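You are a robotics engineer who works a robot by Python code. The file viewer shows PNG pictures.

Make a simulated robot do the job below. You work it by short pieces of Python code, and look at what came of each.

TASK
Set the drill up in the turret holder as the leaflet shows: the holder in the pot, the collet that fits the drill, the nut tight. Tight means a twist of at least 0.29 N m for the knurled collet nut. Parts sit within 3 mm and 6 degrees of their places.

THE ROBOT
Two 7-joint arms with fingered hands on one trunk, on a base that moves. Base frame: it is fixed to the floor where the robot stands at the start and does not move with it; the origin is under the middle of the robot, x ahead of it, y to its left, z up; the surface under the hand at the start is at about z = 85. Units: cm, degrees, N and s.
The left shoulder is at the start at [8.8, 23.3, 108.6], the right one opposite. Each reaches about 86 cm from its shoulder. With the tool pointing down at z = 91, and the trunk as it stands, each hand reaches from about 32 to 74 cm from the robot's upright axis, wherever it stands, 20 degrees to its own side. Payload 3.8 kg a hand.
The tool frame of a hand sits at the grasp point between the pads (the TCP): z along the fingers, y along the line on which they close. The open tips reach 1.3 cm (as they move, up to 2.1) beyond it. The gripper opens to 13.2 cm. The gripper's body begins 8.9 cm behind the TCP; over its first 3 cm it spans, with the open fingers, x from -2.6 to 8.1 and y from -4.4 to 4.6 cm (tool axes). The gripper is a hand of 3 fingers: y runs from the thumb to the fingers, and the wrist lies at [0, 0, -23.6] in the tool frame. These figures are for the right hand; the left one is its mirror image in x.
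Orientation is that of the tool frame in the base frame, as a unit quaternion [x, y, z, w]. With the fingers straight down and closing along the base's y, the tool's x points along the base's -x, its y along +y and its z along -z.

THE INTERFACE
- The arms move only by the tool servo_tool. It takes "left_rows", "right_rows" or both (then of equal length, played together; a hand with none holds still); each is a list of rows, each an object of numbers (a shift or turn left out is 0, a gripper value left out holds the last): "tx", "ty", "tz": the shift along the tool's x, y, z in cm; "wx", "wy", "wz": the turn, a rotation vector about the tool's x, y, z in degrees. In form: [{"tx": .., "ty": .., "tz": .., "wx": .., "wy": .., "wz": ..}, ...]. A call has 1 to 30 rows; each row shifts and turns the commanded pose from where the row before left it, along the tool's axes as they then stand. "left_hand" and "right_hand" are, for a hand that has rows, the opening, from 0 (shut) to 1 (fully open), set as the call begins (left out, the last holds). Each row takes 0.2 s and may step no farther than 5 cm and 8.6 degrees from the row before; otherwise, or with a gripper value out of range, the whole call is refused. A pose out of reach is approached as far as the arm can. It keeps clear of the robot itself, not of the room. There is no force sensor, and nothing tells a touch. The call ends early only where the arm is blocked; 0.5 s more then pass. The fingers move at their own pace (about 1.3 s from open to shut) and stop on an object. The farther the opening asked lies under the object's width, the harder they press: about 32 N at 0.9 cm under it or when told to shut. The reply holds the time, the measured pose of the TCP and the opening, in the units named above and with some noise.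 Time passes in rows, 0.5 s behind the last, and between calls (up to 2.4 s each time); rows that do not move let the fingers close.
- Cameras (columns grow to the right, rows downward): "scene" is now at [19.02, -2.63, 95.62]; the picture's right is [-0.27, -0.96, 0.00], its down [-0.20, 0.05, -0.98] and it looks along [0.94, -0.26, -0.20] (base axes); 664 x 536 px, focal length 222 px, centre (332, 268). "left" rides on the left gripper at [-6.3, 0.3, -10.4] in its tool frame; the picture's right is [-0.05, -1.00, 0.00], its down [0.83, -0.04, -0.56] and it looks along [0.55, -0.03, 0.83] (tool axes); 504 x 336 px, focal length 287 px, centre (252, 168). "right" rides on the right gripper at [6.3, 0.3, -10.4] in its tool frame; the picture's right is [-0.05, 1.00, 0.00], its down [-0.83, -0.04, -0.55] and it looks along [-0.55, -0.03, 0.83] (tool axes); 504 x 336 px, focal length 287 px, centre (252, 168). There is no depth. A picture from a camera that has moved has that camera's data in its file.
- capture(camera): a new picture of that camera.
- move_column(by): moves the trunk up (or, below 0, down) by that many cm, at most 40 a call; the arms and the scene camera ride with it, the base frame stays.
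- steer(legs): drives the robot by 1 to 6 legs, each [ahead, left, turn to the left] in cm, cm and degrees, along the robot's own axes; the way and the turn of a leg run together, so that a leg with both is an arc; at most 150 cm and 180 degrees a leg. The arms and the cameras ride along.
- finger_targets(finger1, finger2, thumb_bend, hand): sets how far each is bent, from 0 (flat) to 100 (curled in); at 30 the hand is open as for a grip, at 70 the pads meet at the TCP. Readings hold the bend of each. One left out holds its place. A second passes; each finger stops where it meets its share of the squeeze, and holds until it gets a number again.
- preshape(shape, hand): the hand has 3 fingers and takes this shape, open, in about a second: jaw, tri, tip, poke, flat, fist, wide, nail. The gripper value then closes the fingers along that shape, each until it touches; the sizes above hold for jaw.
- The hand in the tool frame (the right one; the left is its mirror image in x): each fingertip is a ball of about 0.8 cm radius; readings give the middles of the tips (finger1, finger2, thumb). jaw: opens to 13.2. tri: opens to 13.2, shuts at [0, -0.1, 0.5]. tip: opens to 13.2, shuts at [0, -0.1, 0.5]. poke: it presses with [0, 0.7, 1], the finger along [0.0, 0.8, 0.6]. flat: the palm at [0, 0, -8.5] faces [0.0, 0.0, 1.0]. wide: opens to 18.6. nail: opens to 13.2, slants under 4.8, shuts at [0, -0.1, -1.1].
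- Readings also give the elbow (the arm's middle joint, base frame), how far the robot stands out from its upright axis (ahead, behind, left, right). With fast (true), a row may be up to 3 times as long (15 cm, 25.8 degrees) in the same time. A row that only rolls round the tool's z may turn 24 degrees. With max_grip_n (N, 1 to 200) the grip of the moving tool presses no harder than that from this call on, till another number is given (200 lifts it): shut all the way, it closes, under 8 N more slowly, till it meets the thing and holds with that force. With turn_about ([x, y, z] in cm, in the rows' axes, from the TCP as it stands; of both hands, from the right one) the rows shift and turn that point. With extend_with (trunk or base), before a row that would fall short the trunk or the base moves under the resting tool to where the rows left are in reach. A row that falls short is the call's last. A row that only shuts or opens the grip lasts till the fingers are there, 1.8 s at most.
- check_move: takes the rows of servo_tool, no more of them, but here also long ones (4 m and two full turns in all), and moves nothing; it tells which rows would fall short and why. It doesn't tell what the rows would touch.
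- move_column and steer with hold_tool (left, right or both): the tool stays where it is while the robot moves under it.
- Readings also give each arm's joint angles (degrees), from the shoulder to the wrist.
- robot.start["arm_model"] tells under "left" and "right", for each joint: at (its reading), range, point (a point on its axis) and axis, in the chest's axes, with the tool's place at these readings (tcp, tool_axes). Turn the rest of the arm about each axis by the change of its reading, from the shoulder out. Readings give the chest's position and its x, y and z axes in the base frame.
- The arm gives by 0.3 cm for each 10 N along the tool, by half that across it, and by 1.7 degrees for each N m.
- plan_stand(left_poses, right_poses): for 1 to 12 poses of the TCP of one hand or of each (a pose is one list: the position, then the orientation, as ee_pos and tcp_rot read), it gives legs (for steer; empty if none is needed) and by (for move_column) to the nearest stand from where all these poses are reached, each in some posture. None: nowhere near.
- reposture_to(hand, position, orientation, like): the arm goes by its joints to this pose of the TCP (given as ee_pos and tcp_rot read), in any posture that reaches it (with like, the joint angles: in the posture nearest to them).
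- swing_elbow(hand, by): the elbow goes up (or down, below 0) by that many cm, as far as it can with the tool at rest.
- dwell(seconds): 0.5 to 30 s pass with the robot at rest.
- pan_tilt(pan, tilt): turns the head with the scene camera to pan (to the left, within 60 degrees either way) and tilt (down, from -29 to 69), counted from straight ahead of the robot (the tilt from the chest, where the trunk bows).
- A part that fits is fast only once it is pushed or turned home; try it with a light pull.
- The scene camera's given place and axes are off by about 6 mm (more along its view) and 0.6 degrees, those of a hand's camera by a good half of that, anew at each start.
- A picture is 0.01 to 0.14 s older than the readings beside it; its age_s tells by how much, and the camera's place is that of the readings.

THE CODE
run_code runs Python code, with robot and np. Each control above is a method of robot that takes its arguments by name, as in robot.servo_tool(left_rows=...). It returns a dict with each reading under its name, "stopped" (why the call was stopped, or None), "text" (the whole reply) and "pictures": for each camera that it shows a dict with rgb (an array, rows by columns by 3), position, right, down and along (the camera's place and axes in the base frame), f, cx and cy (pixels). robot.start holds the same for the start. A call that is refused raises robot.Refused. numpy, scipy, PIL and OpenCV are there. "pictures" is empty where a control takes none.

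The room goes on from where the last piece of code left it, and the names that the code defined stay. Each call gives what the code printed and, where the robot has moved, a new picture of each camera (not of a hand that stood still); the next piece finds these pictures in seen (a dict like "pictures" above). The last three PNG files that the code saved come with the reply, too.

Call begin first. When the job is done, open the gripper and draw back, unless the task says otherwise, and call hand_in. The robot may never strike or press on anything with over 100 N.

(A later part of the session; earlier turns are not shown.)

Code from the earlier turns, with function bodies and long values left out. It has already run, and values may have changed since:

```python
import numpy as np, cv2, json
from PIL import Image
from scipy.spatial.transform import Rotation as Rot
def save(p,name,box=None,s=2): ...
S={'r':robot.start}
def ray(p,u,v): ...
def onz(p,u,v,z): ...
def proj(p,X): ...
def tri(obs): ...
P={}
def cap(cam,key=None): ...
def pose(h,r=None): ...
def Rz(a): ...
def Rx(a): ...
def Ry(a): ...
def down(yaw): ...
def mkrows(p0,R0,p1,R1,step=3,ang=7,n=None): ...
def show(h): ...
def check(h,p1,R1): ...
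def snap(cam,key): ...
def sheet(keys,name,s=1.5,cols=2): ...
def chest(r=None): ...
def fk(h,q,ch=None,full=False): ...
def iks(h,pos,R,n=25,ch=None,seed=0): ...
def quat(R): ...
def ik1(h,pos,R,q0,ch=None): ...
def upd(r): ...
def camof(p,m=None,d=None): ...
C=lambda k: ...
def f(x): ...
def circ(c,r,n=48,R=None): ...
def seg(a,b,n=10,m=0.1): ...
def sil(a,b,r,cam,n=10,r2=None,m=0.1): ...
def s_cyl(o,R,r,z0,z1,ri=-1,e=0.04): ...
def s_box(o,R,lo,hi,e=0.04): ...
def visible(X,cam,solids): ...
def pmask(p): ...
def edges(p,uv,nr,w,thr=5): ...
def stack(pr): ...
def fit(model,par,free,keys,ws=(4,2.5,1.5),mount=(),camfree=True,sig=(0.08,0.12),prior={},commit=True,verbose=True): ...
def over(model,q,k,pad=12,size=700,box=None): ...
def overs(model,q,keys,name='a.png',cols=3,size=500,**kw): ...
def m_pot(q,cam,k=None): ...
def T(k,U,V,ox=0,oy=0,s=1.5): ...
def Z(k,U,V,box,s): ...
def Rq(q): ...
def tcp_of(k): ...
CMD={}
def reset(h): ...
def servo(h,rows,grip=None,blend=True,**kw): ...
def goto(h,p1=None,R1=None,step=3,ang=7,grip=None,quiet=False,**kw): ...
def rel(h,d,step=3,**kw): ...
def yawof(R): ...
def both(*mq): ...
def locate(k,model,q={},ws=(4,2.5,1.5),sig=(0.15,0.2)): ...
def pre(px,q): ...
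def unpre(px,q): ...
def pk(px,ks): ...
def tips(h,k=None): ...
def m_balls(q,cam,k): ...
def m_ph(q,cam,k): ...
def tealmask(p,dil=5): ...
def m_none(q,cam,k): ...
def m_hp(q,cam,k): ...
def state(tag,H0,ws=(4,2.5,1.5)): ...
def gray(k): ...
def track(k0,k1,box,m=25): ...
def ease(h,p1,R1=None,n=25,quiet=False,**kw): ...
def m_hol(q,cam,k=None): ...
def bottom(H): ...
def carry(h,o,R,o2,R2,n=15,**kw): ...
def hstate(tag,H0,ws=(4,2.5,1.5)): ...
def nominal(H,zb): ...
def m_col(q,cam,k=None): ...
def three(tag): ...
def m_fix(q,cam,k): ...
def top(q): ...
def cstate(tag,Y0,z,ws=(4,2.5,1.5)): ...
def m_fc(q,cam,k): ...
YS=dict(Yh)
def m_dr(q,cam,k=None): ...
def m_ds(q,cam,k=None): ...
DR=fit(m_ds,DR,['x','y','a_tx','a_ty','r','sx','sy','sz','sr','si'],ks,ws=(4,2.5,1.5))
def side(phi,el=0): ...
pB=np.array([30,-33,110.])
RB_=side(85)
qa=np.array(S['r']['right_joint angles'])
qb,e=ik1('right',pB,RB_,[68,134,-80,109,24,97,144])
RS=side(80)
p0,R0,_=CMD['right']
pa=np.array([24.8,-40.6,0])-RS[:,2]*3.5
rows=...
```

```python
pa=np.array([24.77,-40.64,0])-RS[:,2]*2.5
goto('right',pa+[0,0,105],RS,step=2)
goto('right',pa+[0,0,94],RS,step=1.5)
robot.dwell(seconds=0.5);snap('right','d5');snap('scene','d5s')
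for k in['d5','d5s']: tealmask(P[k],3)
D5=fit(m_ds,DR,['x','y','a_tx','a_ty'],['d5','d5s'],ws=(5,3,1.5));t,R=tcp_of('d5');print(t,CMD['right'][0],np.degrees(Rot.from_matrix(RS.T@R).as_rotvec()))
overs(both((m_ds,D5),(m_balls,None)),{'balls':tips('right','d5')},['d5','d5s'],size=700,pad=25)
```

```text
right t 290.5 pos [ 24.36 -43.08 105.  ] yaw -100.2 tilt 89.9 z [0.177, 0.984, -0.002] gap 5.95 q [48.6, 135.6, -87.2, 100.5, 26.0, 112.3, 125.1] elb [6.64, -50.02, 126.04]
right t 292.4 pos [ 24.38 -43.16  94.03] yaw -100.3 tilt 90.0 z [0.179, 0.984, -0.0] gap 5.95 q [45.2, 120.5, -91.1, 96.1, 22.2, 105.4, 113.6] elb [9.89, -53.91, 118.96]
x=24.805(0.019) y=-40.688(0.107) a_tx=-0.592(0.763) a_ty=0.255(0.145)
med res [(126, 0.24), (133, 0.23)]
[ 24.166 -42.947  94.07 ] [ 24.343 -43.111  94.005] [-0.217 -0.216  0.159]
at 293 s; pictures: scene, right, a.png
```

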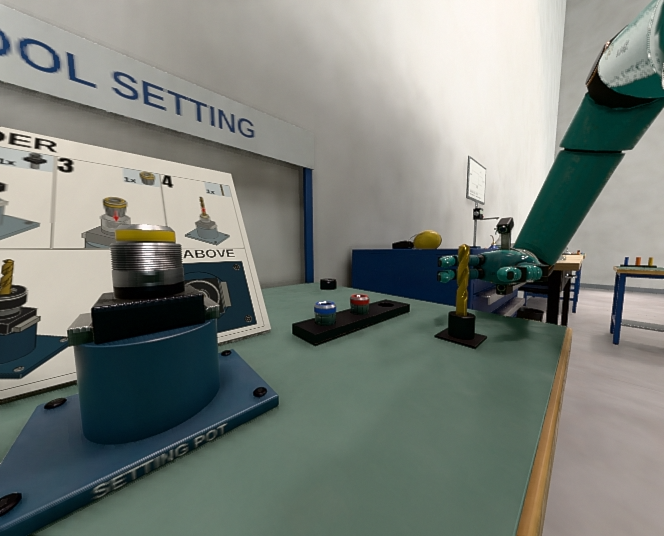

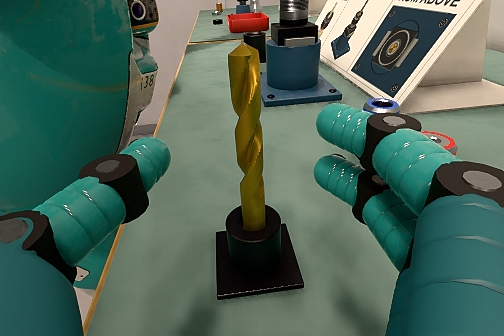

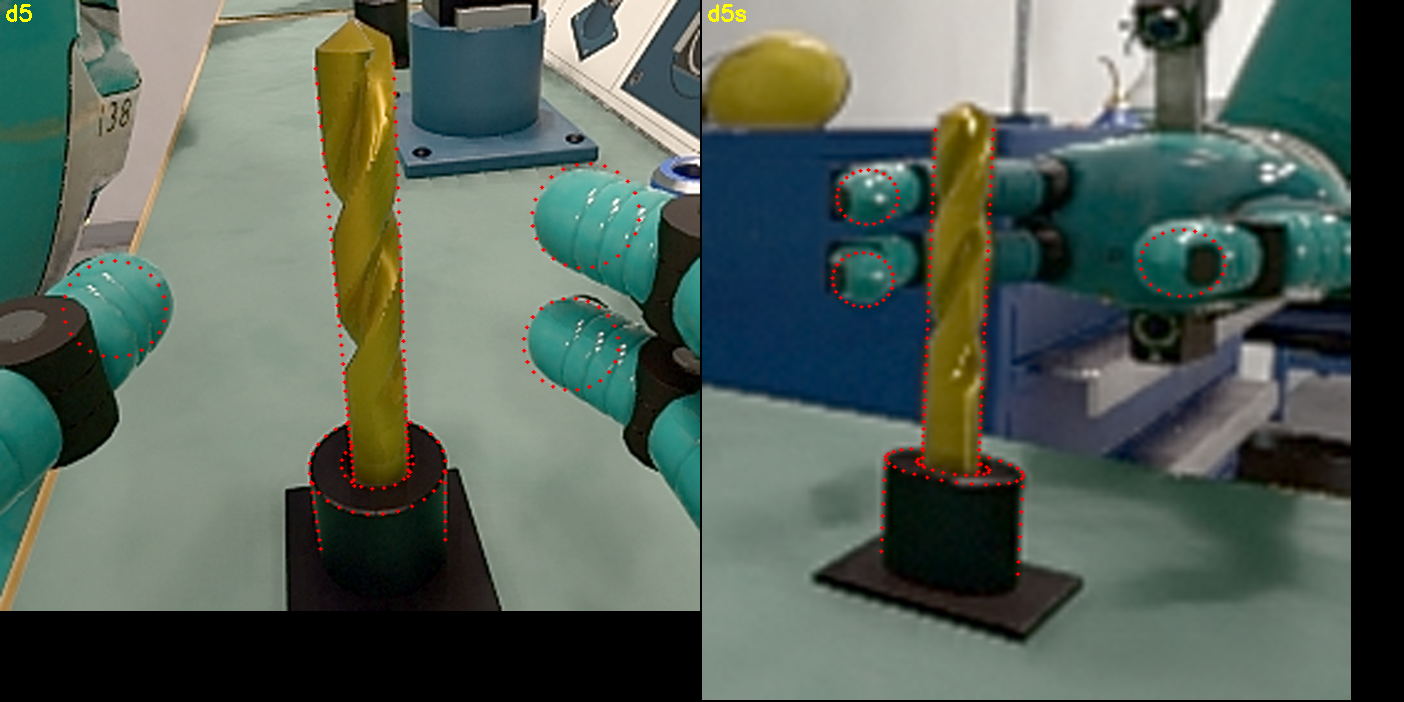

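```python
dc=np.array([24.83,-40.65,94.0])
tg=dc-RS@np.array([0,0.05,0.40])
rel('right',tg-t,step=0.5,blend=False)
servo('right',[{}],grip=0.22)
snap('right','d6');tealmask(P['d6'],3);t,R=locate('d6',both((m_ds,D5),(m_fix,{})));print(RS.T@(dc-t),S['r']['right_fingertips'])
overs(both((m_ds,D5),(m_balls,None)),{'balls':tips('right','d6')},['d6'],size=800,pad=25)
```

```text
right t 294.1 pos [ 24.78 -41.12  93.8 ] yaw -100.2 tilt 89.9 z [0.177, 0.984, -0.002] gap 5.95 q [45.5, 121.3, -89.8, 100.5, 22.4, 101.5, 113.8] elb [10.1, -53.71, 119.45]
d6 n 402 tcp [ 24.689 -40.963  93.863] yaw -100.34 z [0.18  0.984 0.   ] d [ 0.045 -0.086 -0.122  0.144 -0.135 -0.101]
[0.137 0.084 0.333] [[1.22, 1.83, 0.4], [-1.17, 1.76, 0.38], [0.04, -1.8, 0.24]]
at 295 s; pictures: scene, right, a.png
```

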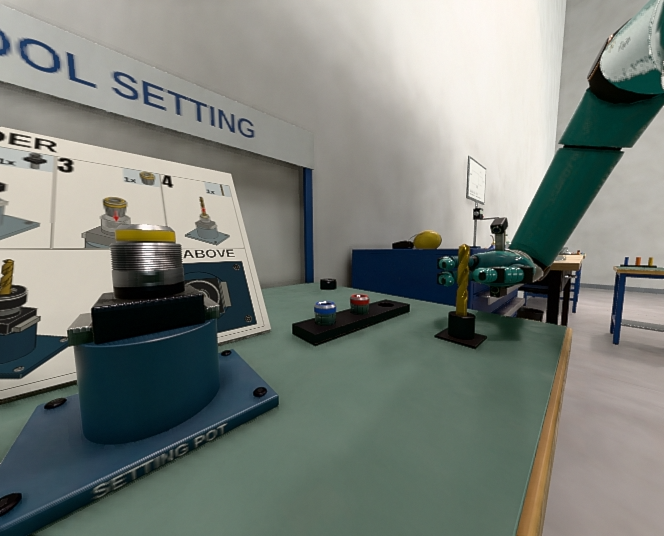

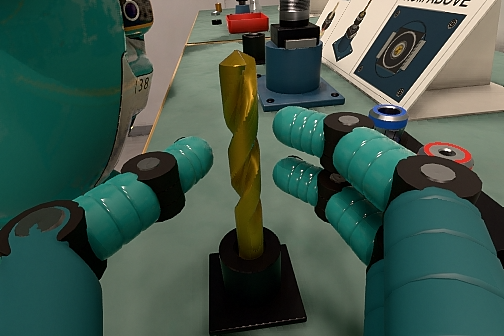

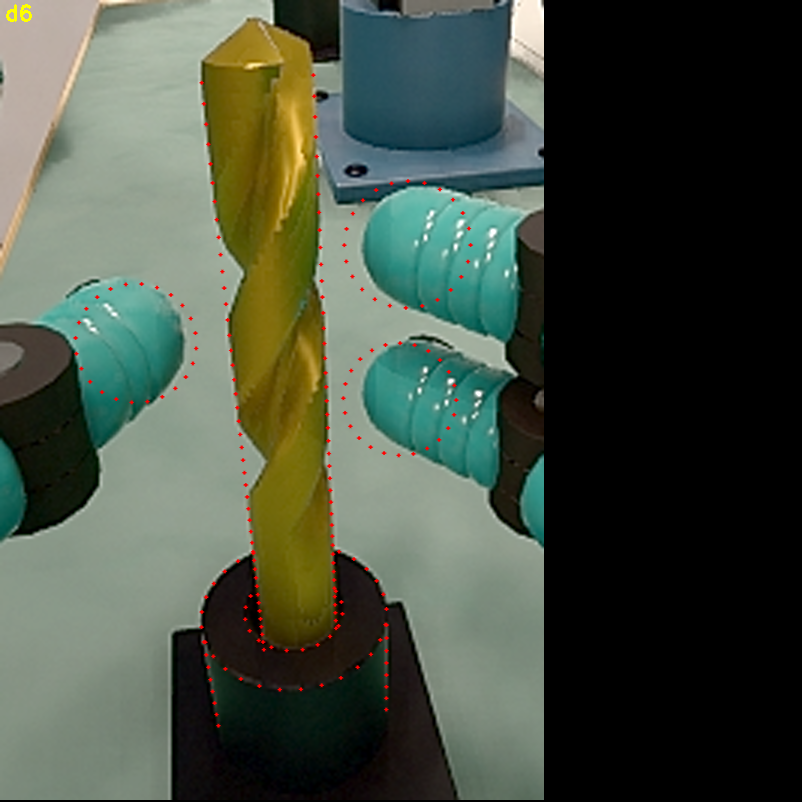

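```python
r=servo('right',[{}]*5,grip=0.0,max_grip_n=3);print(r['right_finger_gap'],r['right_fingertips'])
r=servo('right',[{}]*5,grip=0.0,max_grip_n=12);print(r['right_finger_gap'],r['right_fingertips'])
snap('right','d7');DB=(215,48,262,100);print(track('d6','d7',DB))
rel('right',[0,0,1.0],step=0.15,blend=False);snap('right','d8');print(track('d7','d8',DB),S['r']['right_fingertips'])
```

```text
0.97 [[1.19, 1.36, 0.55], [-1.22, 1.34, 0.56], [-0.01, -1.4, 0.41]]
0.87 [[1.22, 1.17, 0.45], [-1.12, 1.18, 0.53], [-0.05, -1.26, 0.33]]
[-2.95  0.19  0.91]
right t 300.2 pos [ 24.83 -41.31  94.81] yaw -100.2 tilt 89.8 z [0.176, 0.984, -0.003] gap 0.87 q [45.5, 122.8, -89.3, 100.9, 22.6, 102.3, 114.5] elb [9.7, -53.22, 120.42]
[0.18 0.26 0.85] [[1.22, 1.17, 0.45], [-1.12, 1.18, 0.53], [-0.05, -1.26, 0.33]]
at 300 s; pictures: scene, right
```

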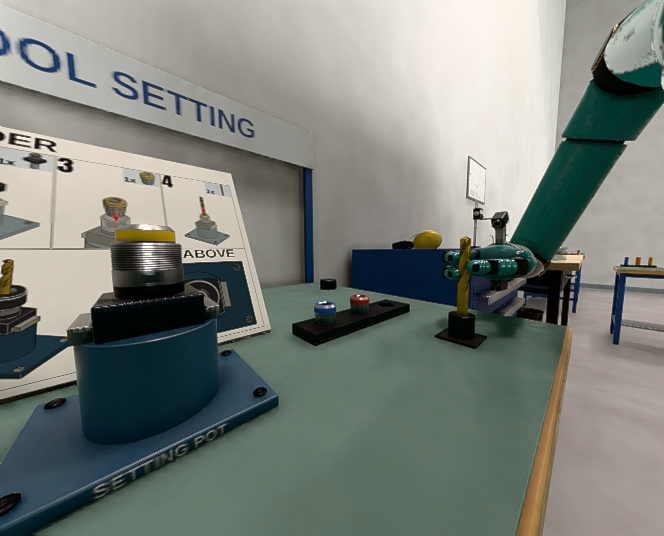

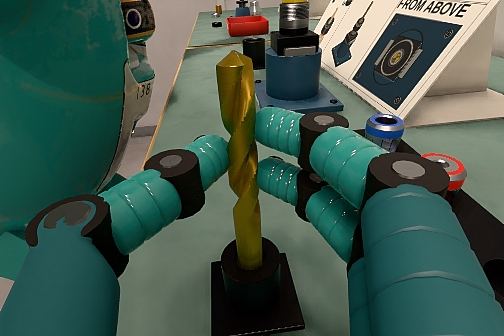

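```python
rel('right',[0,0,3.2],step=0.3,blend=False);snap('right','d9');print(track('d7','d9',DB))
ease('right',[25.5,-39,108.8],RS,n=18);snap('right','d10');print(track('d7','d10',DB))
RS2=side(92);tg=np.array([YS['x'],YS['y'],108.8])-RS2@np.array([0,0,0.4])
p0,R0,_=CMD['right']
rows=mkrows(p0,R0,tg,RS2,n=10)+mkrows(tg,RS2,tg-[0,0,6],RS2,n=4)
print(robot.check_move(right_rows=rows)['text'])
```

```text
right t 302.9 pos [ 24.73 -41.06  98.11] yaw -100.3 tilt 89.9 z [0.178, 0.984, -0.001] gap 0.87 q [48.2, 127.5, -89.5, 103.0, 23.1, 103.7, 118.0] elb [8.21, -52.18, 122.73]
[0.88 5.04 0.54]
right t 306.8 pos [ 25.63 -38.97 108.74] yaw -100.2 tilt 89.9 z [0.176, 0.984, -0.001] gap 0.87 q [52.5, 142.7, -82.7, 109.6, 28.7, 107.1, 131.7] elb [4.19, -47.63, 128.49]
[ 0.23 -0.02  0.52]
every row is in reach
right fingertips at the last pose, as now bent (base frame): [[38.0, -9.1, 103.9], [38.0, -9.1, 101.5], [35.5, -9.3, 102.7]]
at 307 s; pictures: scene, right
```

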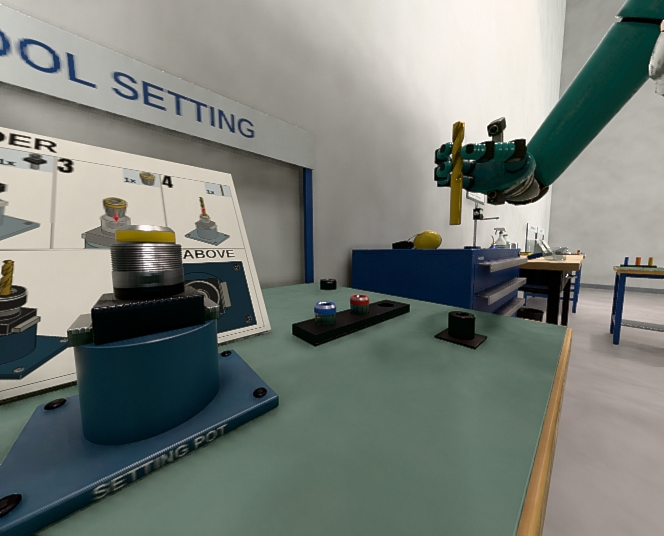

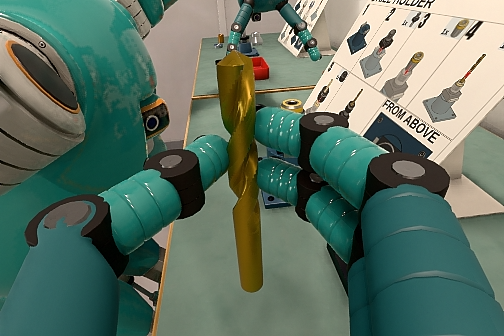

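```python
ease('right',tg+[0,0,0.3],RS2,n=30)
upd(robot.pan_tilt(pan=-20,tilt=-3))
ks=three('d11')
def m_fix2(q,cam,k):
    a,b=m_fc(YS,cam,k);return a,b
def m_fd(q,cam,k):
    a,b=m_dr(q,cam,k);c,d=m_fix2(q,cam,k);return a+c,b+d
DH=dict(DR);DH.update(x=YS['x'],y=YS['y'],z=100.6,a_tx=0,a_ty=0,free=1,r=0.645)
for k in ks: locate(k,m_fix2)
DH=fit(m_fd,DH,['x','y','z','a_tx','a_ty'],ks,ws=(6,4,2.5,1.5),sig=(0.12,0.2));print(top(DH)-top(YS))
overs(m_fd,DH,ks,size=750,pad=10,cols=3)
```

```text
right t 313.0 pos [ 36.85  -9.58 108.92] yaw -88.2 tilt 90.0 z [-0.032, 0.999, 0.0] gap 0.87 q [56.4, 100.0, -28.4, 130.7, 13.8, 40.5, 170.7] elb [16.98, -54.4, 111.89]
  >> cut short: leg 1
d11r n 190 tcp [ 36.757  -9.578 108.933] yaw -88.28 z [-0.03   1.    -0.003] d [ 0.057 -0.14  -0.036 -0.116 -0.027 -0.032]
d11s n 349 d [ 0.024 -0.043  0.068 -0.011  0.082 -0.029]
d11l n 294 tcp [ 36.613   1.659 103.116] yaw 90.06 z [ 0.    -0.575 -0.818] d [-0.024 -0.064  0.045  0.079  0.206 -0.099]
x=36.704(0.011) y=-9.341(0.017) z=100.537(0.020) a_tx=-0.502(0.179) a_ty=0.341(0.109)
med res [(276, 0.26), (455, 0.34), (377, 0.34)]
[-0.049 -0.027  1.461]
at 314 s; pictures: scene, right
```

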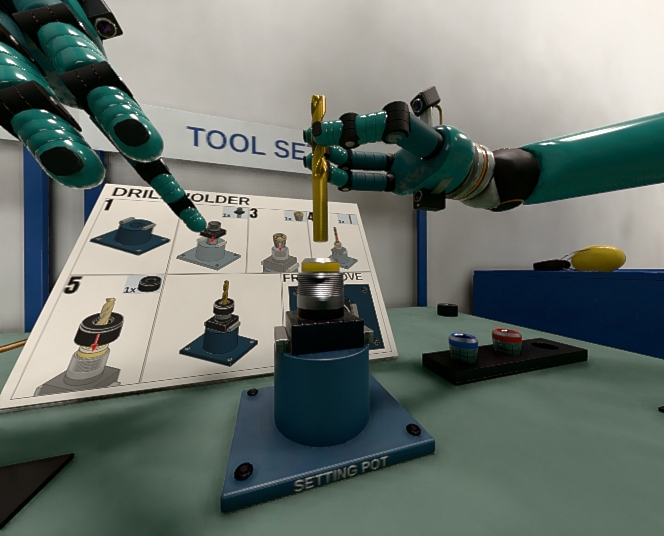

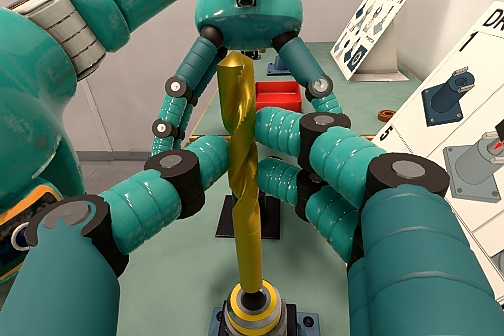

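```python
YC=np.array([YS['x'],YS['y'],0])
def dstate(tag,D0,z,ws=(4,2.5,1.5),fr=['x','y','z','a_tx','a_ty']):
    ks=three(tag);q=dict(D0);q.update(x=YS['x'],y=YS['y'],z=z,a_tx=0,a_ty=0)
    q=fit(m_fd,q,fr,ks,ws=ws,sig=(0.12,0.2),verbose=False)
    print(tag,top(q)-YC,round(q['a_tx'],2),round(q['a_ty'],2),'tcp',tcp_of(ks[0])[0],'cmd',CMD['right'][0],S['r']['right_finger_gap'],track('d7',ks[0],(226,58,248,100)));S['ks']=ks
    return q
def zoom3(model,q,ks,X,half=3.2,name='a.png',size=490):
    ims=[]
    for k in ks:
        c=C(k);u=proj(c,X);w=half*c['f']/((X-c['position'])@c['along']);H_,W_=P[k]['rgb'].shape[:2]
        box=[int(max(u[0]-w,0)),int(max(u[1]-w,0)),int(min(u[0]+w,W_)),int(min(u[1]+w,H_))]
        ims.append(over(model,q,k,size=size,box=box))
    Image.fromarray(np.hstack(ims)).save(name)
carry('right',top(DH),Rq(DH),YC+[0,0,99.4],np.eye(3),n=12,blend=False)
robot.dwell(seconds=0.5)
DH=dstate('d12',DH,99.4);zoom3(m_fd,DH,S['ks'],top(YS))
```

```text
right t 317.1 pos [ 36.78  -9.92 107.75] yaw -88.2 tilt 90.5 z [-0.032, 0.999, 0.008] gap 0.83 q [54.2, 99.6, -28.7, 130.7, 14.2, 41.0, 167.7] elb [16.84, -54.77, 111.25]
d12 [-0.01  -0.089 99.391] 0.43 -0.18 tcp [ 36.686  -9.825 107.819] cmd [ 36.779  -9.74  107.931] 0.83 [-0.73  0.07  0.69]
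at 318 s; pictures: scene, right, a.png
```

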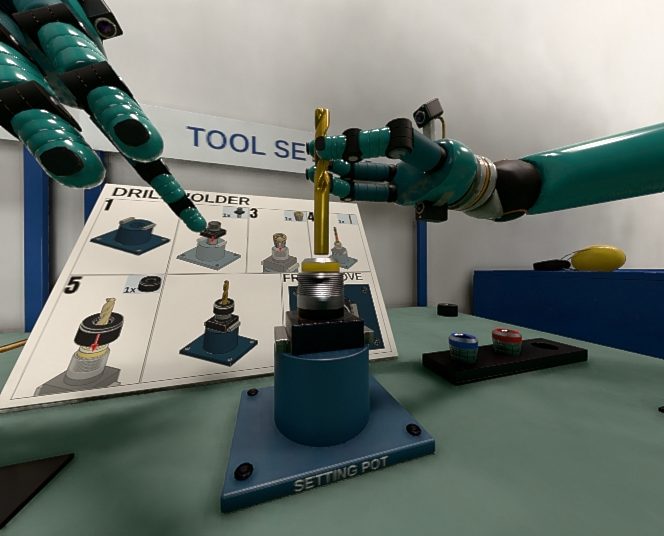

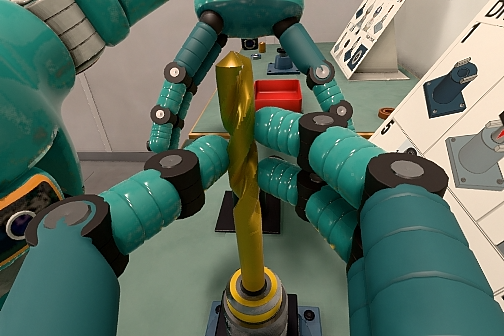

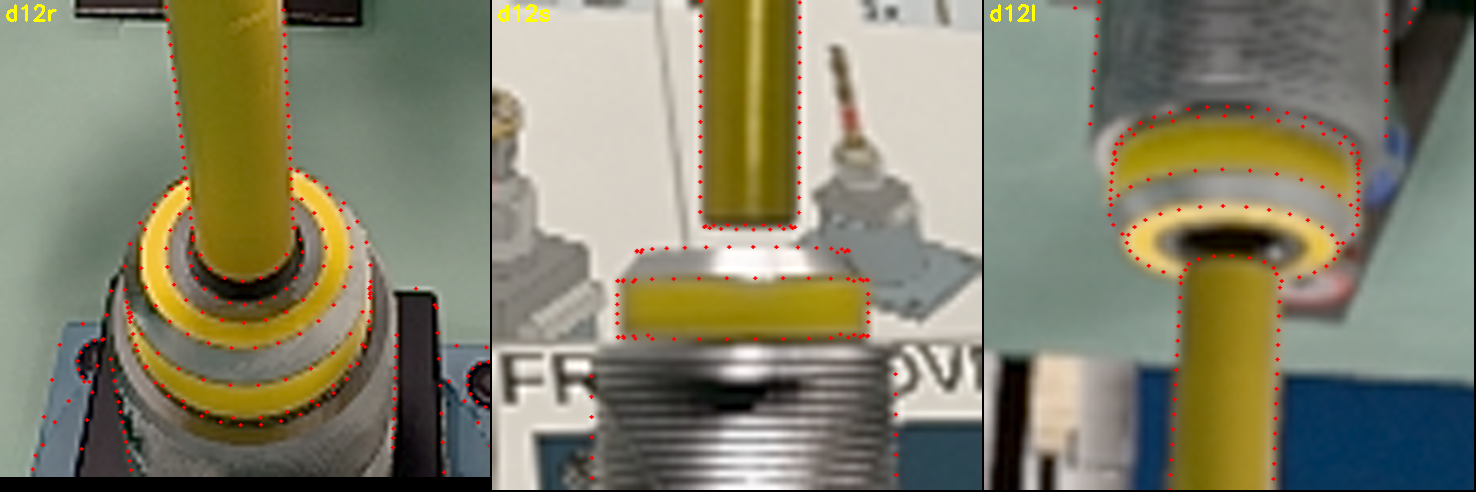

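```python
carry('right',top(DH),Rx(0.25)@Ry(-0.1),YC+[0,0,99.28],np.eye(3),n=6,blend=False,quiet=True)
DH=dstate('d13',DH,99.28)
e=top(DH)-YC
if np.hypot(e[0],e[1])>0.035:
    rel('right',[-e[0]*0.8,-e[1]*0.8,0],blend=False,quiet=True);DH=dstate('d14',DH,99.28);e=top(DH)-YC
zoom3(m_fd,DH,S['ks'],top(YS))
```

```text
d13 [-0.022  0.132 99.367] 0.67 -0.37 tcp [ 36.46   -9.357 107.793] cmd [ 36.804  -9.614 107.821] 0.83 [-0.72  0.09  0.69]
d14 [ 0.063 -0.021 99.322] 0.16 -0.57 tcp [ 36.722  -9.609 108.046] cmd [ 36.821  -9.719 107.821] 0.83 [-0.72  0.07  0.69]
at 319 s; pictures: scene, a.png
```

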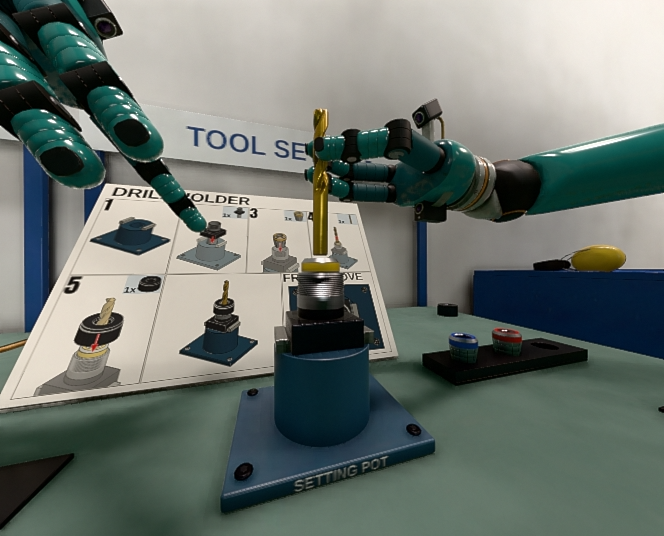

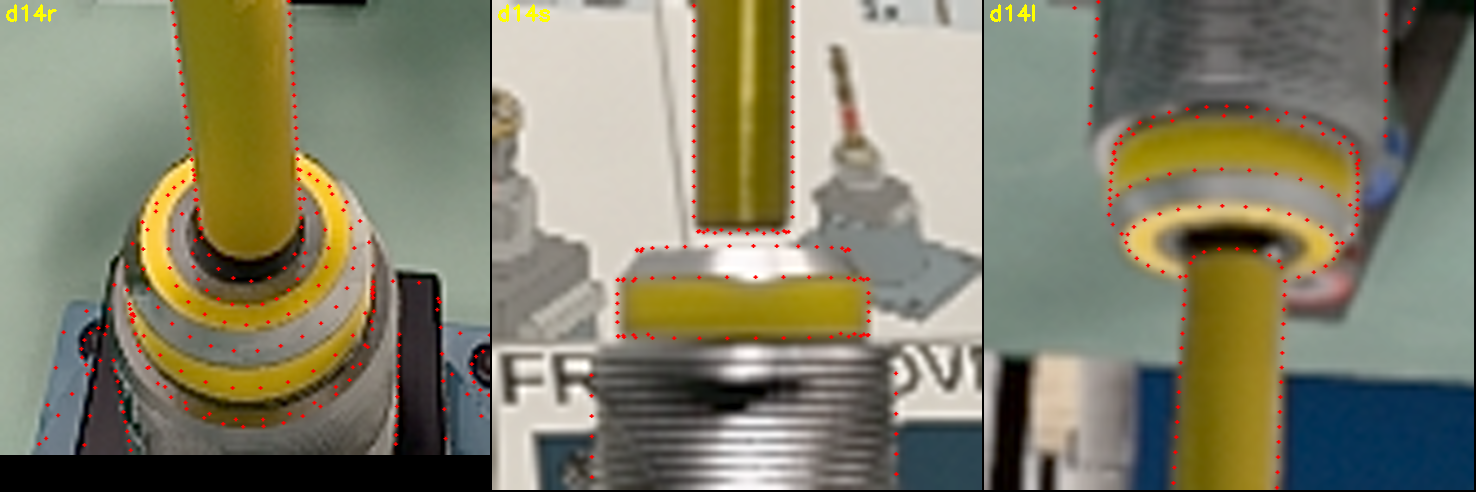

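```python
rel('right',[-0.02,0,-0.8],step=0.07,blend=False)
DH['free']=0
DH=dstate('d15',DH,98.55,fr=['x','y','a_tx','a_ty']);zoom3(m_fd,DH,S['ks'],top(YS))
def tipz(k):
    # height of the drill's point from the scene picture
    im=np.asarray(P[k]['rgb']).astype(float);c=C(k);u=proj(c,YC+[0,0,108]);u0=int(u[0])
    m=(im[...,0]-im[...,2]>35)[:,u0-5:u0+6].any(1);m[:60]=False;v=np.argmax(m)
    o,d=ray(c,u[0],v);s=((YC-o)[:2]@d[:2])/(d[:2]@d[:2]);return round((o+s*d)[2],2)
print(tipz('d14s'),tipz('d15s'))
```

```text
right t 321.9 pos [ 36.98  -9.72 106.92] yaw -88.2 tilt 90.4 z [-0.031, 0.999, 0.007] gap 0.83 q [54.0, 98.3, -29.7, 130.8, 12.9, 40.4, 167.3] elb [16.95, -54.76, 110.69]
d15 [-0.039  0.044 98.55 ] 0.09 0.02 tcp [ 36.687  -9.617 107.   ] cmd [ 36.801  -9.719 107.021] 0.83 [-0.45 -0.13  0.74]
111.84 111.02
at 322 s; pictures: scene, right, a.png
```

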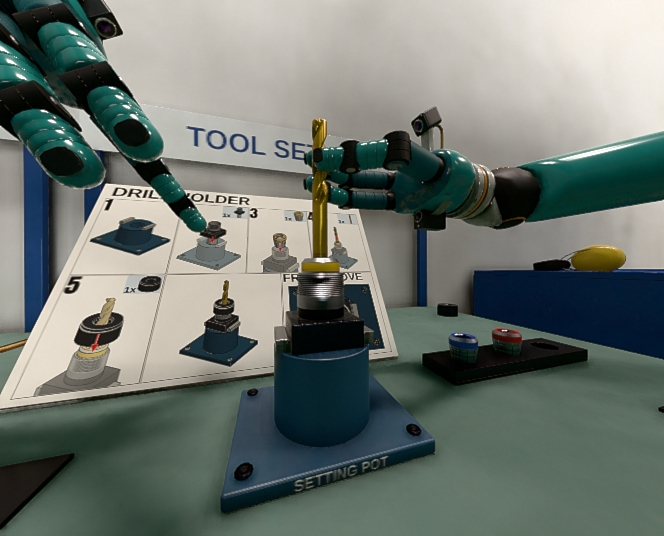

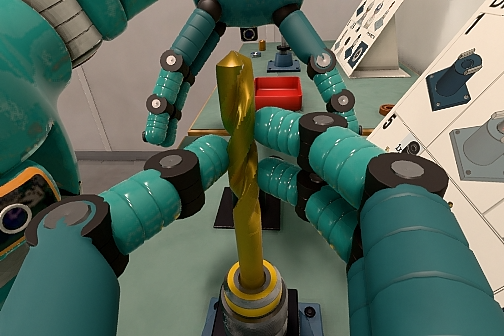

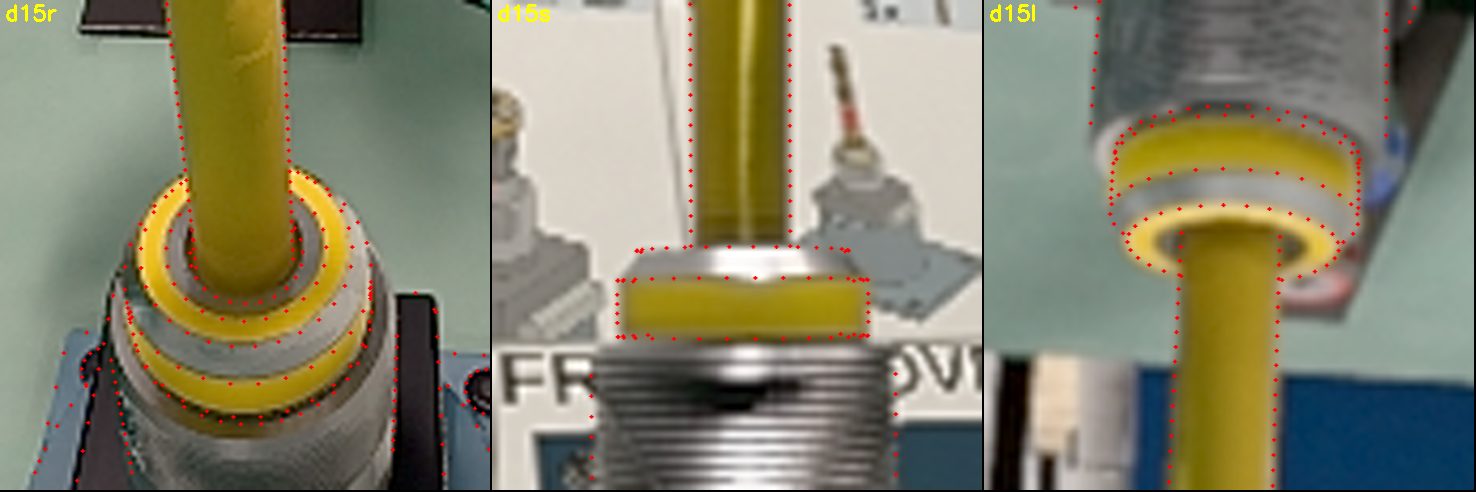

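```python
z=111.02
for i,dz in enumerate([1.0,1.0,0.8,0.4,0.3,0.3]):
    rel('right',[0,0,-dz],step=0.1,blend=False,quiet=True)
    tag='d16%d'%i;DH=dstate(tag,DH,z-12.47-dz,fr=['x','y','a_tx','a_ty']);z2=tipz(tag+'s');print('  tip',z2,'sank',round(z-z2,2),'of',dz)
    stop=(z-z2)<dz-0.2;z=z2
    if stop: break
```

```text
d160 [-0.092  0.062 97.55 ] 0.05 0.23 tcp [ 36.662  -9.361 105.949] cmd [ 36.801  -9.719 106.021] 0.83 [-0.35 -0.25  0.74]
  tip 110.0 sank 1.02 of 1.0
d161 [ 0.014 -0.021 96.53 ] -0.16 0.32 tcp [ 36.821  -9.559 105.028] cmd [ 36.801  -9.719 105.021] 0.83 [ 0.26 -0.11  0.73]
  tip 108.9 sank 1.1 of 1.0
d162 [-0.005  0.037 95.63 ] 1.11 0.06 tcp [ 36.771  -9.764 104.168] cmd [ 36.801  -9.719 104.221] 0.83 [-0.01  0.84  0.71]
  tip 108.12 sank 0.78 of 0.8
d163 [-0.012  0.01  95.25 ] 0.69 -0.18 tcp [ 36.497  -9.65  103.84 ] cmd [ 36.801  -9.719 103.821] 0.83 [-0.22  0.12  0.7 ]
  tip 107.78 sank 0.34 of 0.4
d164 [-0.057  0.013 95.01 ] 1.2 0.59 tcp [ 36.628  -9.858 103.565] cmd [ 36.801  -9.719 103.521] 0.83 [-0.75 -0.11  0.72]
  tip 107.51 sank 0.27 of 0.3
d165 [-0.059 -0.013 94.74 ] 0.52 0.13 tcp [ 36.671  -9.681 103.359] cmd [ 36.801  -9.719 103.221] 0.83 [-0.95 -2.35  0.71]
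  tip 107.57 sank -0.06 of 0.3
at 331 s; pictures: scene, right
```

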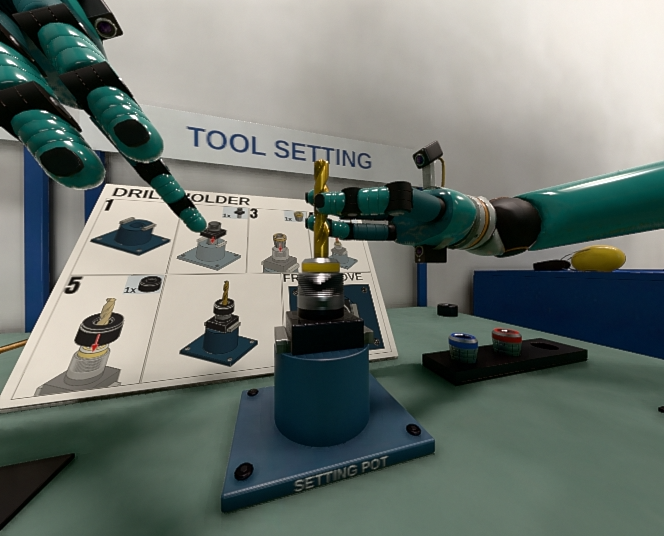

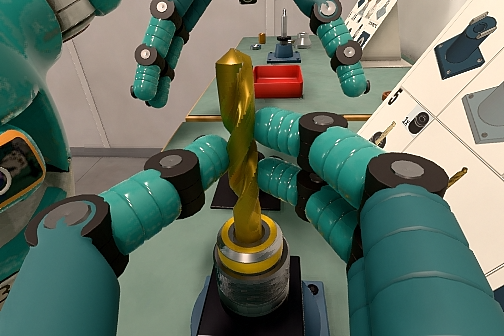

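```python
rel('right',[0,0,0.12],blend=False,quiet=True)
servo('right',[{}],grip=0.2);servo('right',[{}],grip=0.45)
rel('right',[0,-6,0],step=1.2)
DH=dstate('d17',DH,95.05,fr=['x','y','a_tx','a_ty']);print(tipz('d17s'))
DS=dict(DH)
print(robot.plan_stand(right_poses=[[66,-55.5,87.5]+quat(down(150)),[66,-55.5,98]+quat(down(150))])['text'])
# nut from the pictures so far
print(tri([Z('R1',372,888,(0,0),3),(C('right0'),136.5,265.5),(C('R2'),123,263),Z('cs',326,522,(270,170),6)]))
```

```text
right t 335.4 pos [ 37.04 -15.91 103.17] yaw -88.2 tilt 90.4 z [-0.031, 0.999, 0.007] gap 5.8 q [40.7, 106.6, -29.5, 124.2, 19.9, 55.6, 153.0] elb [14.32, -54.8, 114.03]
d17 [-0.021 -0.011 95.05 ] 0.04 0.19 tcp [ 36.851 -15.841 103.293] cmd [ 36.839 -15.75  103.314] 5.8 [10.08 25.    0.37]
107.54
legs: [[7.5, -15.0, 0.0], [0.0, 0.0, 30.0]]
by: 10.0
(array([ 65.186, -54.685,  87.773]), [[-1.2, -0.4], [0.6, 0.5], [0.6, 0.1], [0.2, 0.1]])
at 335 s; pictures: scene, right
```

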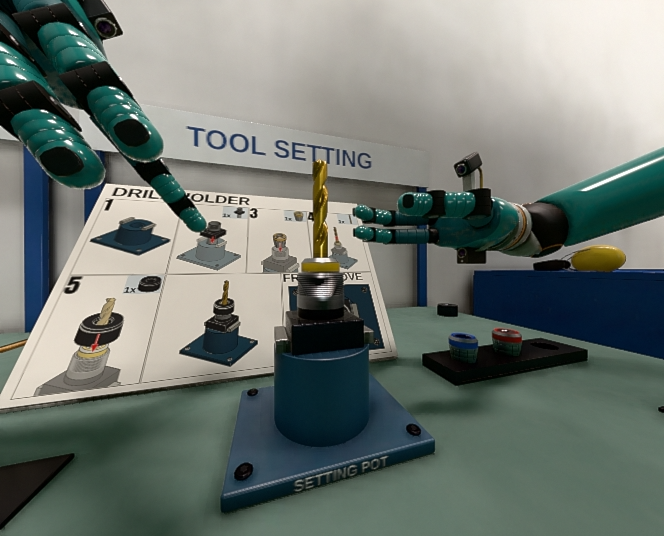

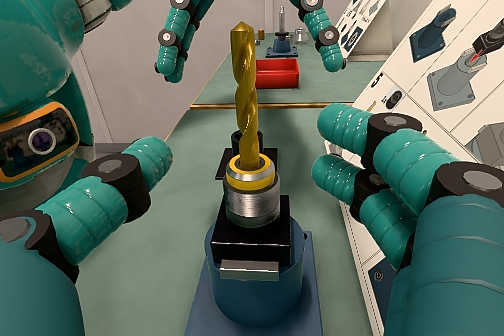

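```python
goto('right',[33,-24,106],side(90),step=2)
goto('right',[30,-33,110],side(85),step=2)
goto('right',[31,-39,108],down(60),ang=6)
goto('right',[48,-42,102],down(151))
az=-29;RN=Rz(az)@Ry(-17)@Rz(-az)@down(151);print(RN[:,2],RN[:,0])
p0,R0,_=CMD['right'];pn=np.array([65.2,-54.7,87.3])
rows=mkrows(p0,R0,pn+[0,0,9],RN,n=8)+mkrows(pn+[0,0,9],RN,pn,RN,n=4)
print(robot.check_move(right_rows=rows)['text']);print(ik1('right',pn,RN,S['r']['right_joint angles']))
```

```text
right t 336.8 pos [ 33.13 -24.01 105.94] yaw -90.2 tilt 89.6 z [0.003, 1.0, -0.007] gap 5.8 q [38.7, 131.7, -45.9, 122.9, 34.1, 80.4, 135.7] elb [10.63, -50.08, 125.73]
right t 338.4 pos [ 30.   -33.01 110.03] yaw -95.2 tilt 89.9 z [0.09, 0.996, -0.002] gap 5.8 q [50.4, 140.6, -67.1, 114.8, 32.4, 97.6, 137.8] elb [5.78, -48.0, 128.42]
right t 345.0 pos [ 30.98 -38.95 107.99] yaw 60.0 tilt 0.1 z [0.002, 0.001, -1.0] gap 5.8 q [76.2, 132.4, -25.0, 118.9, -47.3, 98.9, 57.6] elb [3.95, -50.52, 125.06]
right t 348.2 pos [ 48.08 -41.99 101.97] yaw 151.0 tilt 0.2 z [-0.002, -0.001, -1.0] gap 5.8 q [92.9, 92.9, -40.9, 92.9, -79.0, 111.3, -33.3] elb [22.68, -52.09, 114.45]
[ 0.256 -0.142 -0.956] [ 0.836 -0.464  0.292]
every row is in reach
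right fingertips at the last pose, as now bent (base frame): [[64.5, -58.7, 87.1], [62.5, -57.5, 86.4], [67.1, -51.4, 86.9]]
(array([103.626,  78.988, -82.325,  55.257, -85.94 ,  69.976, -59.822]), np.float64(3.447317647921704e-06))
at 348 s; pictures: scene, right
```

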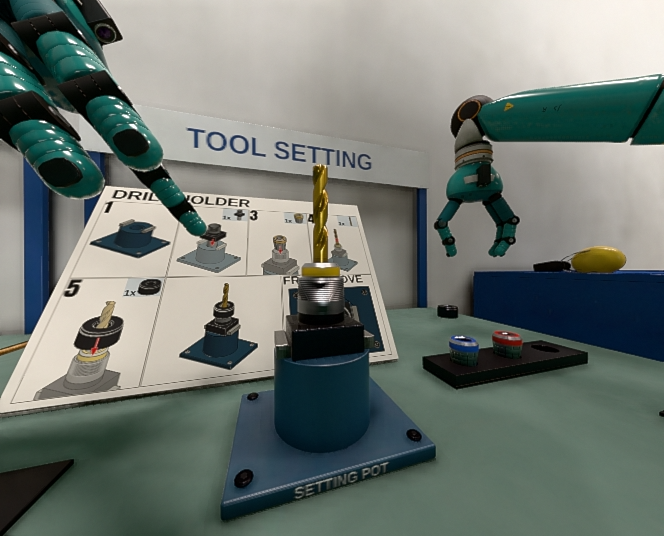

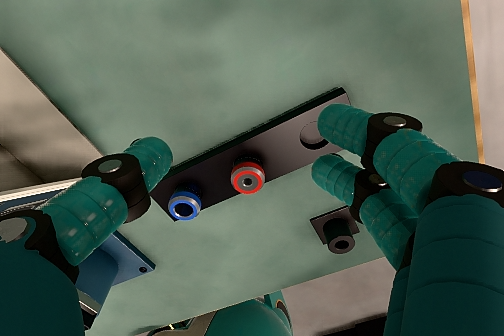

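```python
goto('right',pn+[-2,1,11],RN,step=2,grip=0.62)
robot.dwell(seconds=0.5);snap('right','n1')
goto('right',pn+[0,0,4],RN,step=1.2)
robot.dwell(seconds=0.5);snap('right','n2');snap('scene','n2s')
def gam(k,g=0.55): return {'rgb':255*(np.asarray(P[k]['rgb'])/255.)**g}
save(gam('n2'),'a.png',(120,0,380,220),5)
```

```text
right t 350.7 pos [ 63.35 -53.62  98.22] yaw 151.1 tilt 16.9 z [0.253, -0.143, -0.957] gap 8.1 q [97.4, 79.0, -46.3, 58.4, -105.0, 94.1, -60.5] elb [28.9, -48.5, 111.88]
right t 353.0 pos [ 65.19 -54.6   91.24] yaw 151.2 tilt 17.0 z [0.255, -0.143, -0.956] gap 8.1 q [91.7, 75.2, -47.5, 53.6, -105.6, 85.6, -62.3] elb [29.77, -47.84, 108.7]
at 353 s; pictures: scene, right, a.png
```

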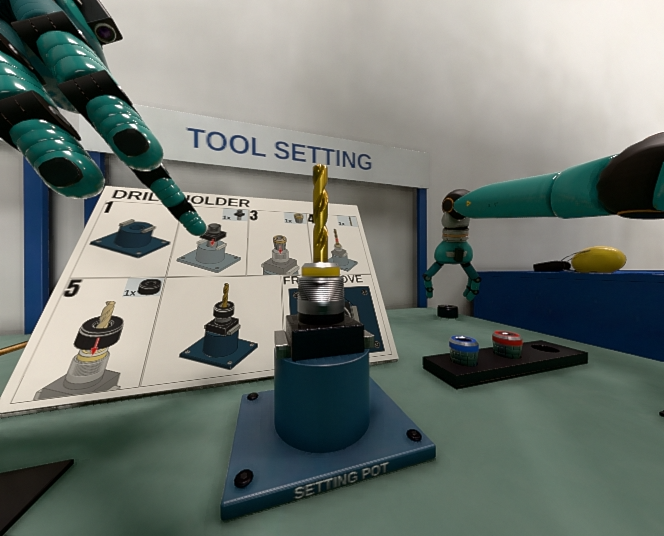

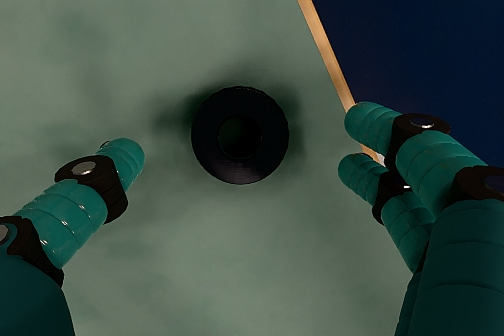

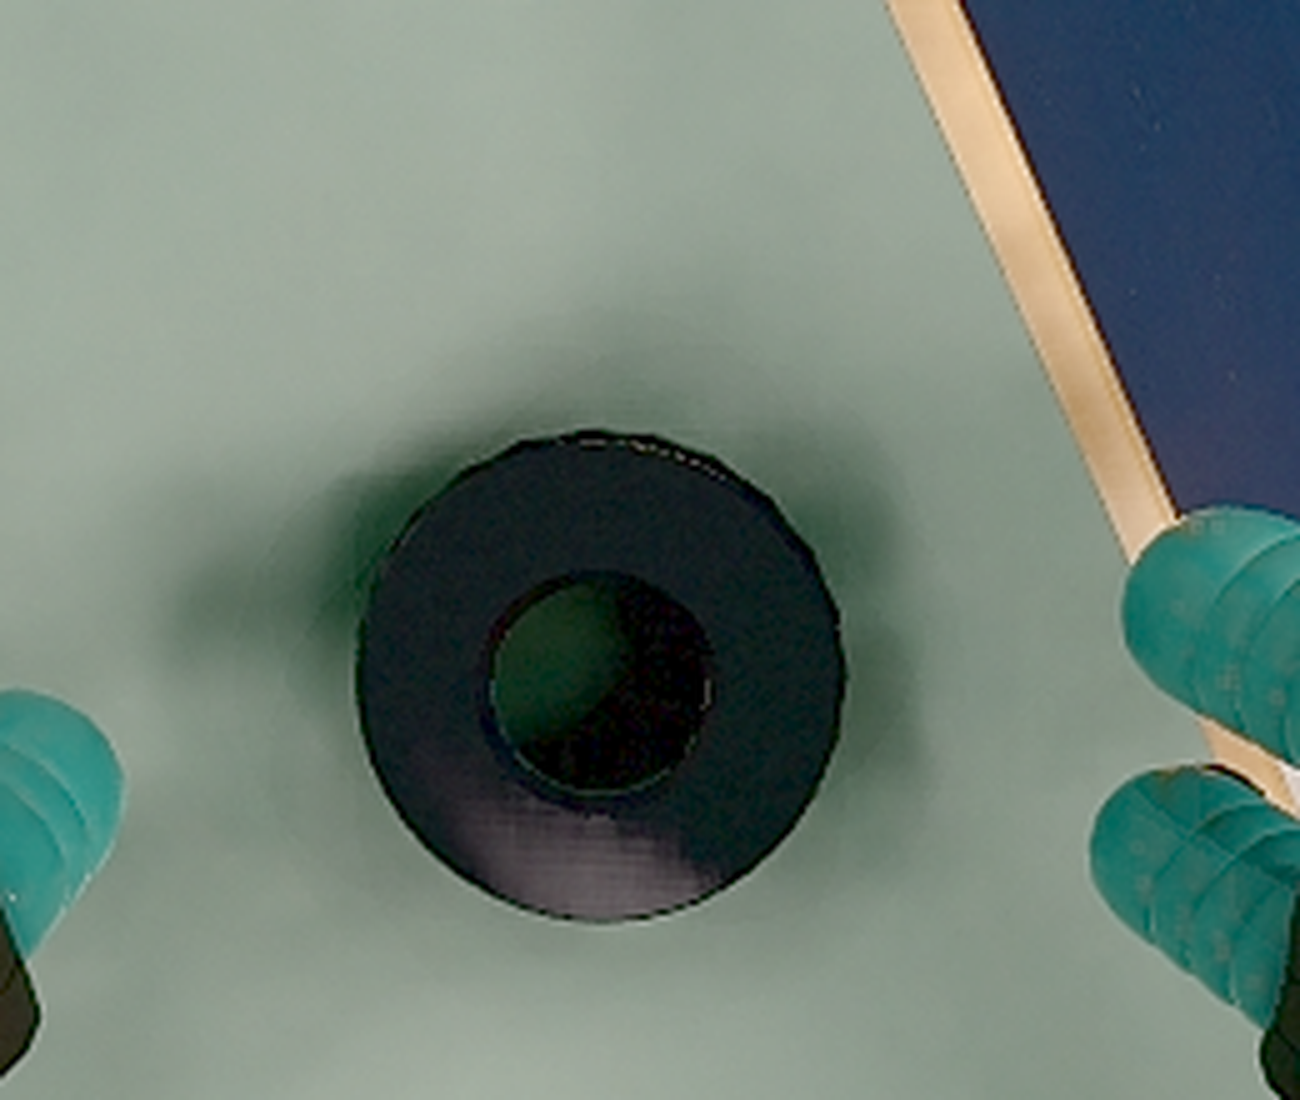

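```python
def m_nut(q,cam,k=None):
    o=np.array([q['x'],q['y'],q['z']]);R=Rq(q);W=lambda *v:o+R@np.array(v,float)   # o = top centre
    pr=[circ(W(0,0,-0.1),q['r'],48,R),circ(W(0,0,-q['h']+0.05),q['r'],48,R),sil(W(0,0,-0.1),W(0,0,-q['h']),q['r'],cam,10)]
    if q.get('hole'): pr.append(circ(W(0,0,-0.2),q['ri'],24,R))
    return pr,[s_cyl(o,R,q['r'],-q['h'],-0.1,q['ri'])]
NU=dict(x=65.2,y=-54.7,z=87.8,r=2.5,h=2.8,ri=1.1,hole=0)
ks=['n1','n2','n2s','R1','R2','right0','cs']
for k in ['n1','n2']: tealmask(P[k],3)
NU=fit(m_nut,NU,['x','y','z','r','h'],ks,ws=(4,2.5,1.5));overs(m_nut,NU,ks[:6],size=450,pad=6)
print(tcp_of('n2')[0],CMD['right'][0])
```

```text
x=65.268(0.053) y=-54.547(0.050) z=87.809(0.067) r=2.519(0.010) h=2.921(0.028)
med res [(52, 0.27), (76, 0.24), (84, 0.16), (91, 0.26), (91, 0.18), (89, 0.16), (87, 0.35)]
[ 64.923 -54.603  91.163] [ 65.198 -54.684  91.29 ]
at 353 s; pictures: a.png
```

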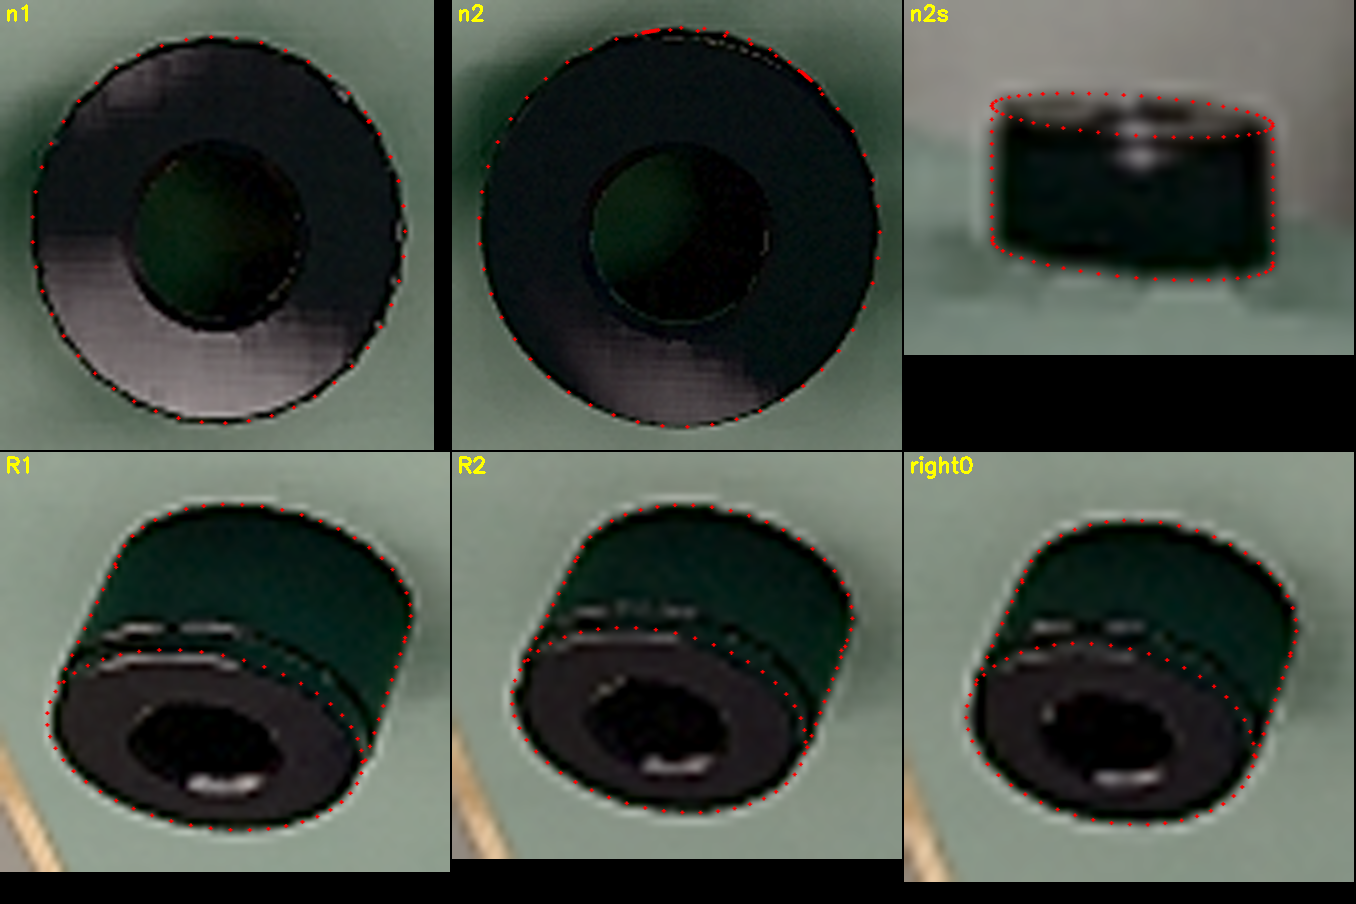

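```python
t,R=tcp_of('n2');nc=np.array([NU['x'],NU['y'],86.75]);tg=nc-RN@np.array([0,0.12,0.47])
rel('right',tg-t,step=0.7,blend=False)
robot.dwell(seconds=0.5);snap('right','n3');tealmask(P['n3'],3);t,R=locate('n3',m_nut,NU);print(tg-t)
rel('right',tg-t,blend=False,quiet=True)
servo('right',[{}],grip=0.5)
r=servo('right',[{}]*5,grip=0.0,max_grip_n=4);print(r['right_finger_gap'],r['right_fingertips'])
r=servo('right',[{}]*5,grip=0.0,max_grip_n=15);print(r['right_finger_gap'],r['right_fingertips'])
snap('right','n4')
rel('right',[0,0,1.5],step=0.2,blend=False);snap('right','n5');sheet(['n4','n5'],'a.png')
```

```text
right t 355.0 pos [ 65.53 -54.44  87.1 ] yaw 151.1 tilt 17.0 z [0.255, -0.143, -0.956] gap 8.1 q [87.6, 74.0, -47.8, 53.9, -105.5, 81.2, -61.4] elb [29.65, -47.88, 107.12]
n3 n 71 tcp [ 65.176 -54.523  87.129] yaw 151.25 z [ 0.255 -0.144 -0.956] d [-0.061 -0.065 -0.123 -0.106 -0.051  0.008]
[0.03  0.148 0.07 ]
4.62 [[1.17, 3.15, 0.56], [-1.22, 3.05, 0.51], [0.06, -3.21, 0.5]]
4.51 [[1.21, 3.01, 0.52], [-1.15, 3.0, 0.5], [0.0, -3.1, 0.5]]
right t 362.2 pos [ 65.69 -54.33  88.82] yaw 151.2 tilt 17.0 z [0.255, -0.143, -0.956] gap 4.51 q [89.6, 74.2, -47.8, 53.6, -105.6, 83.1, -61.6] elb [30.28, -47.86, 107.9]
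at 362 s; pictures: scene, right, a.png
```

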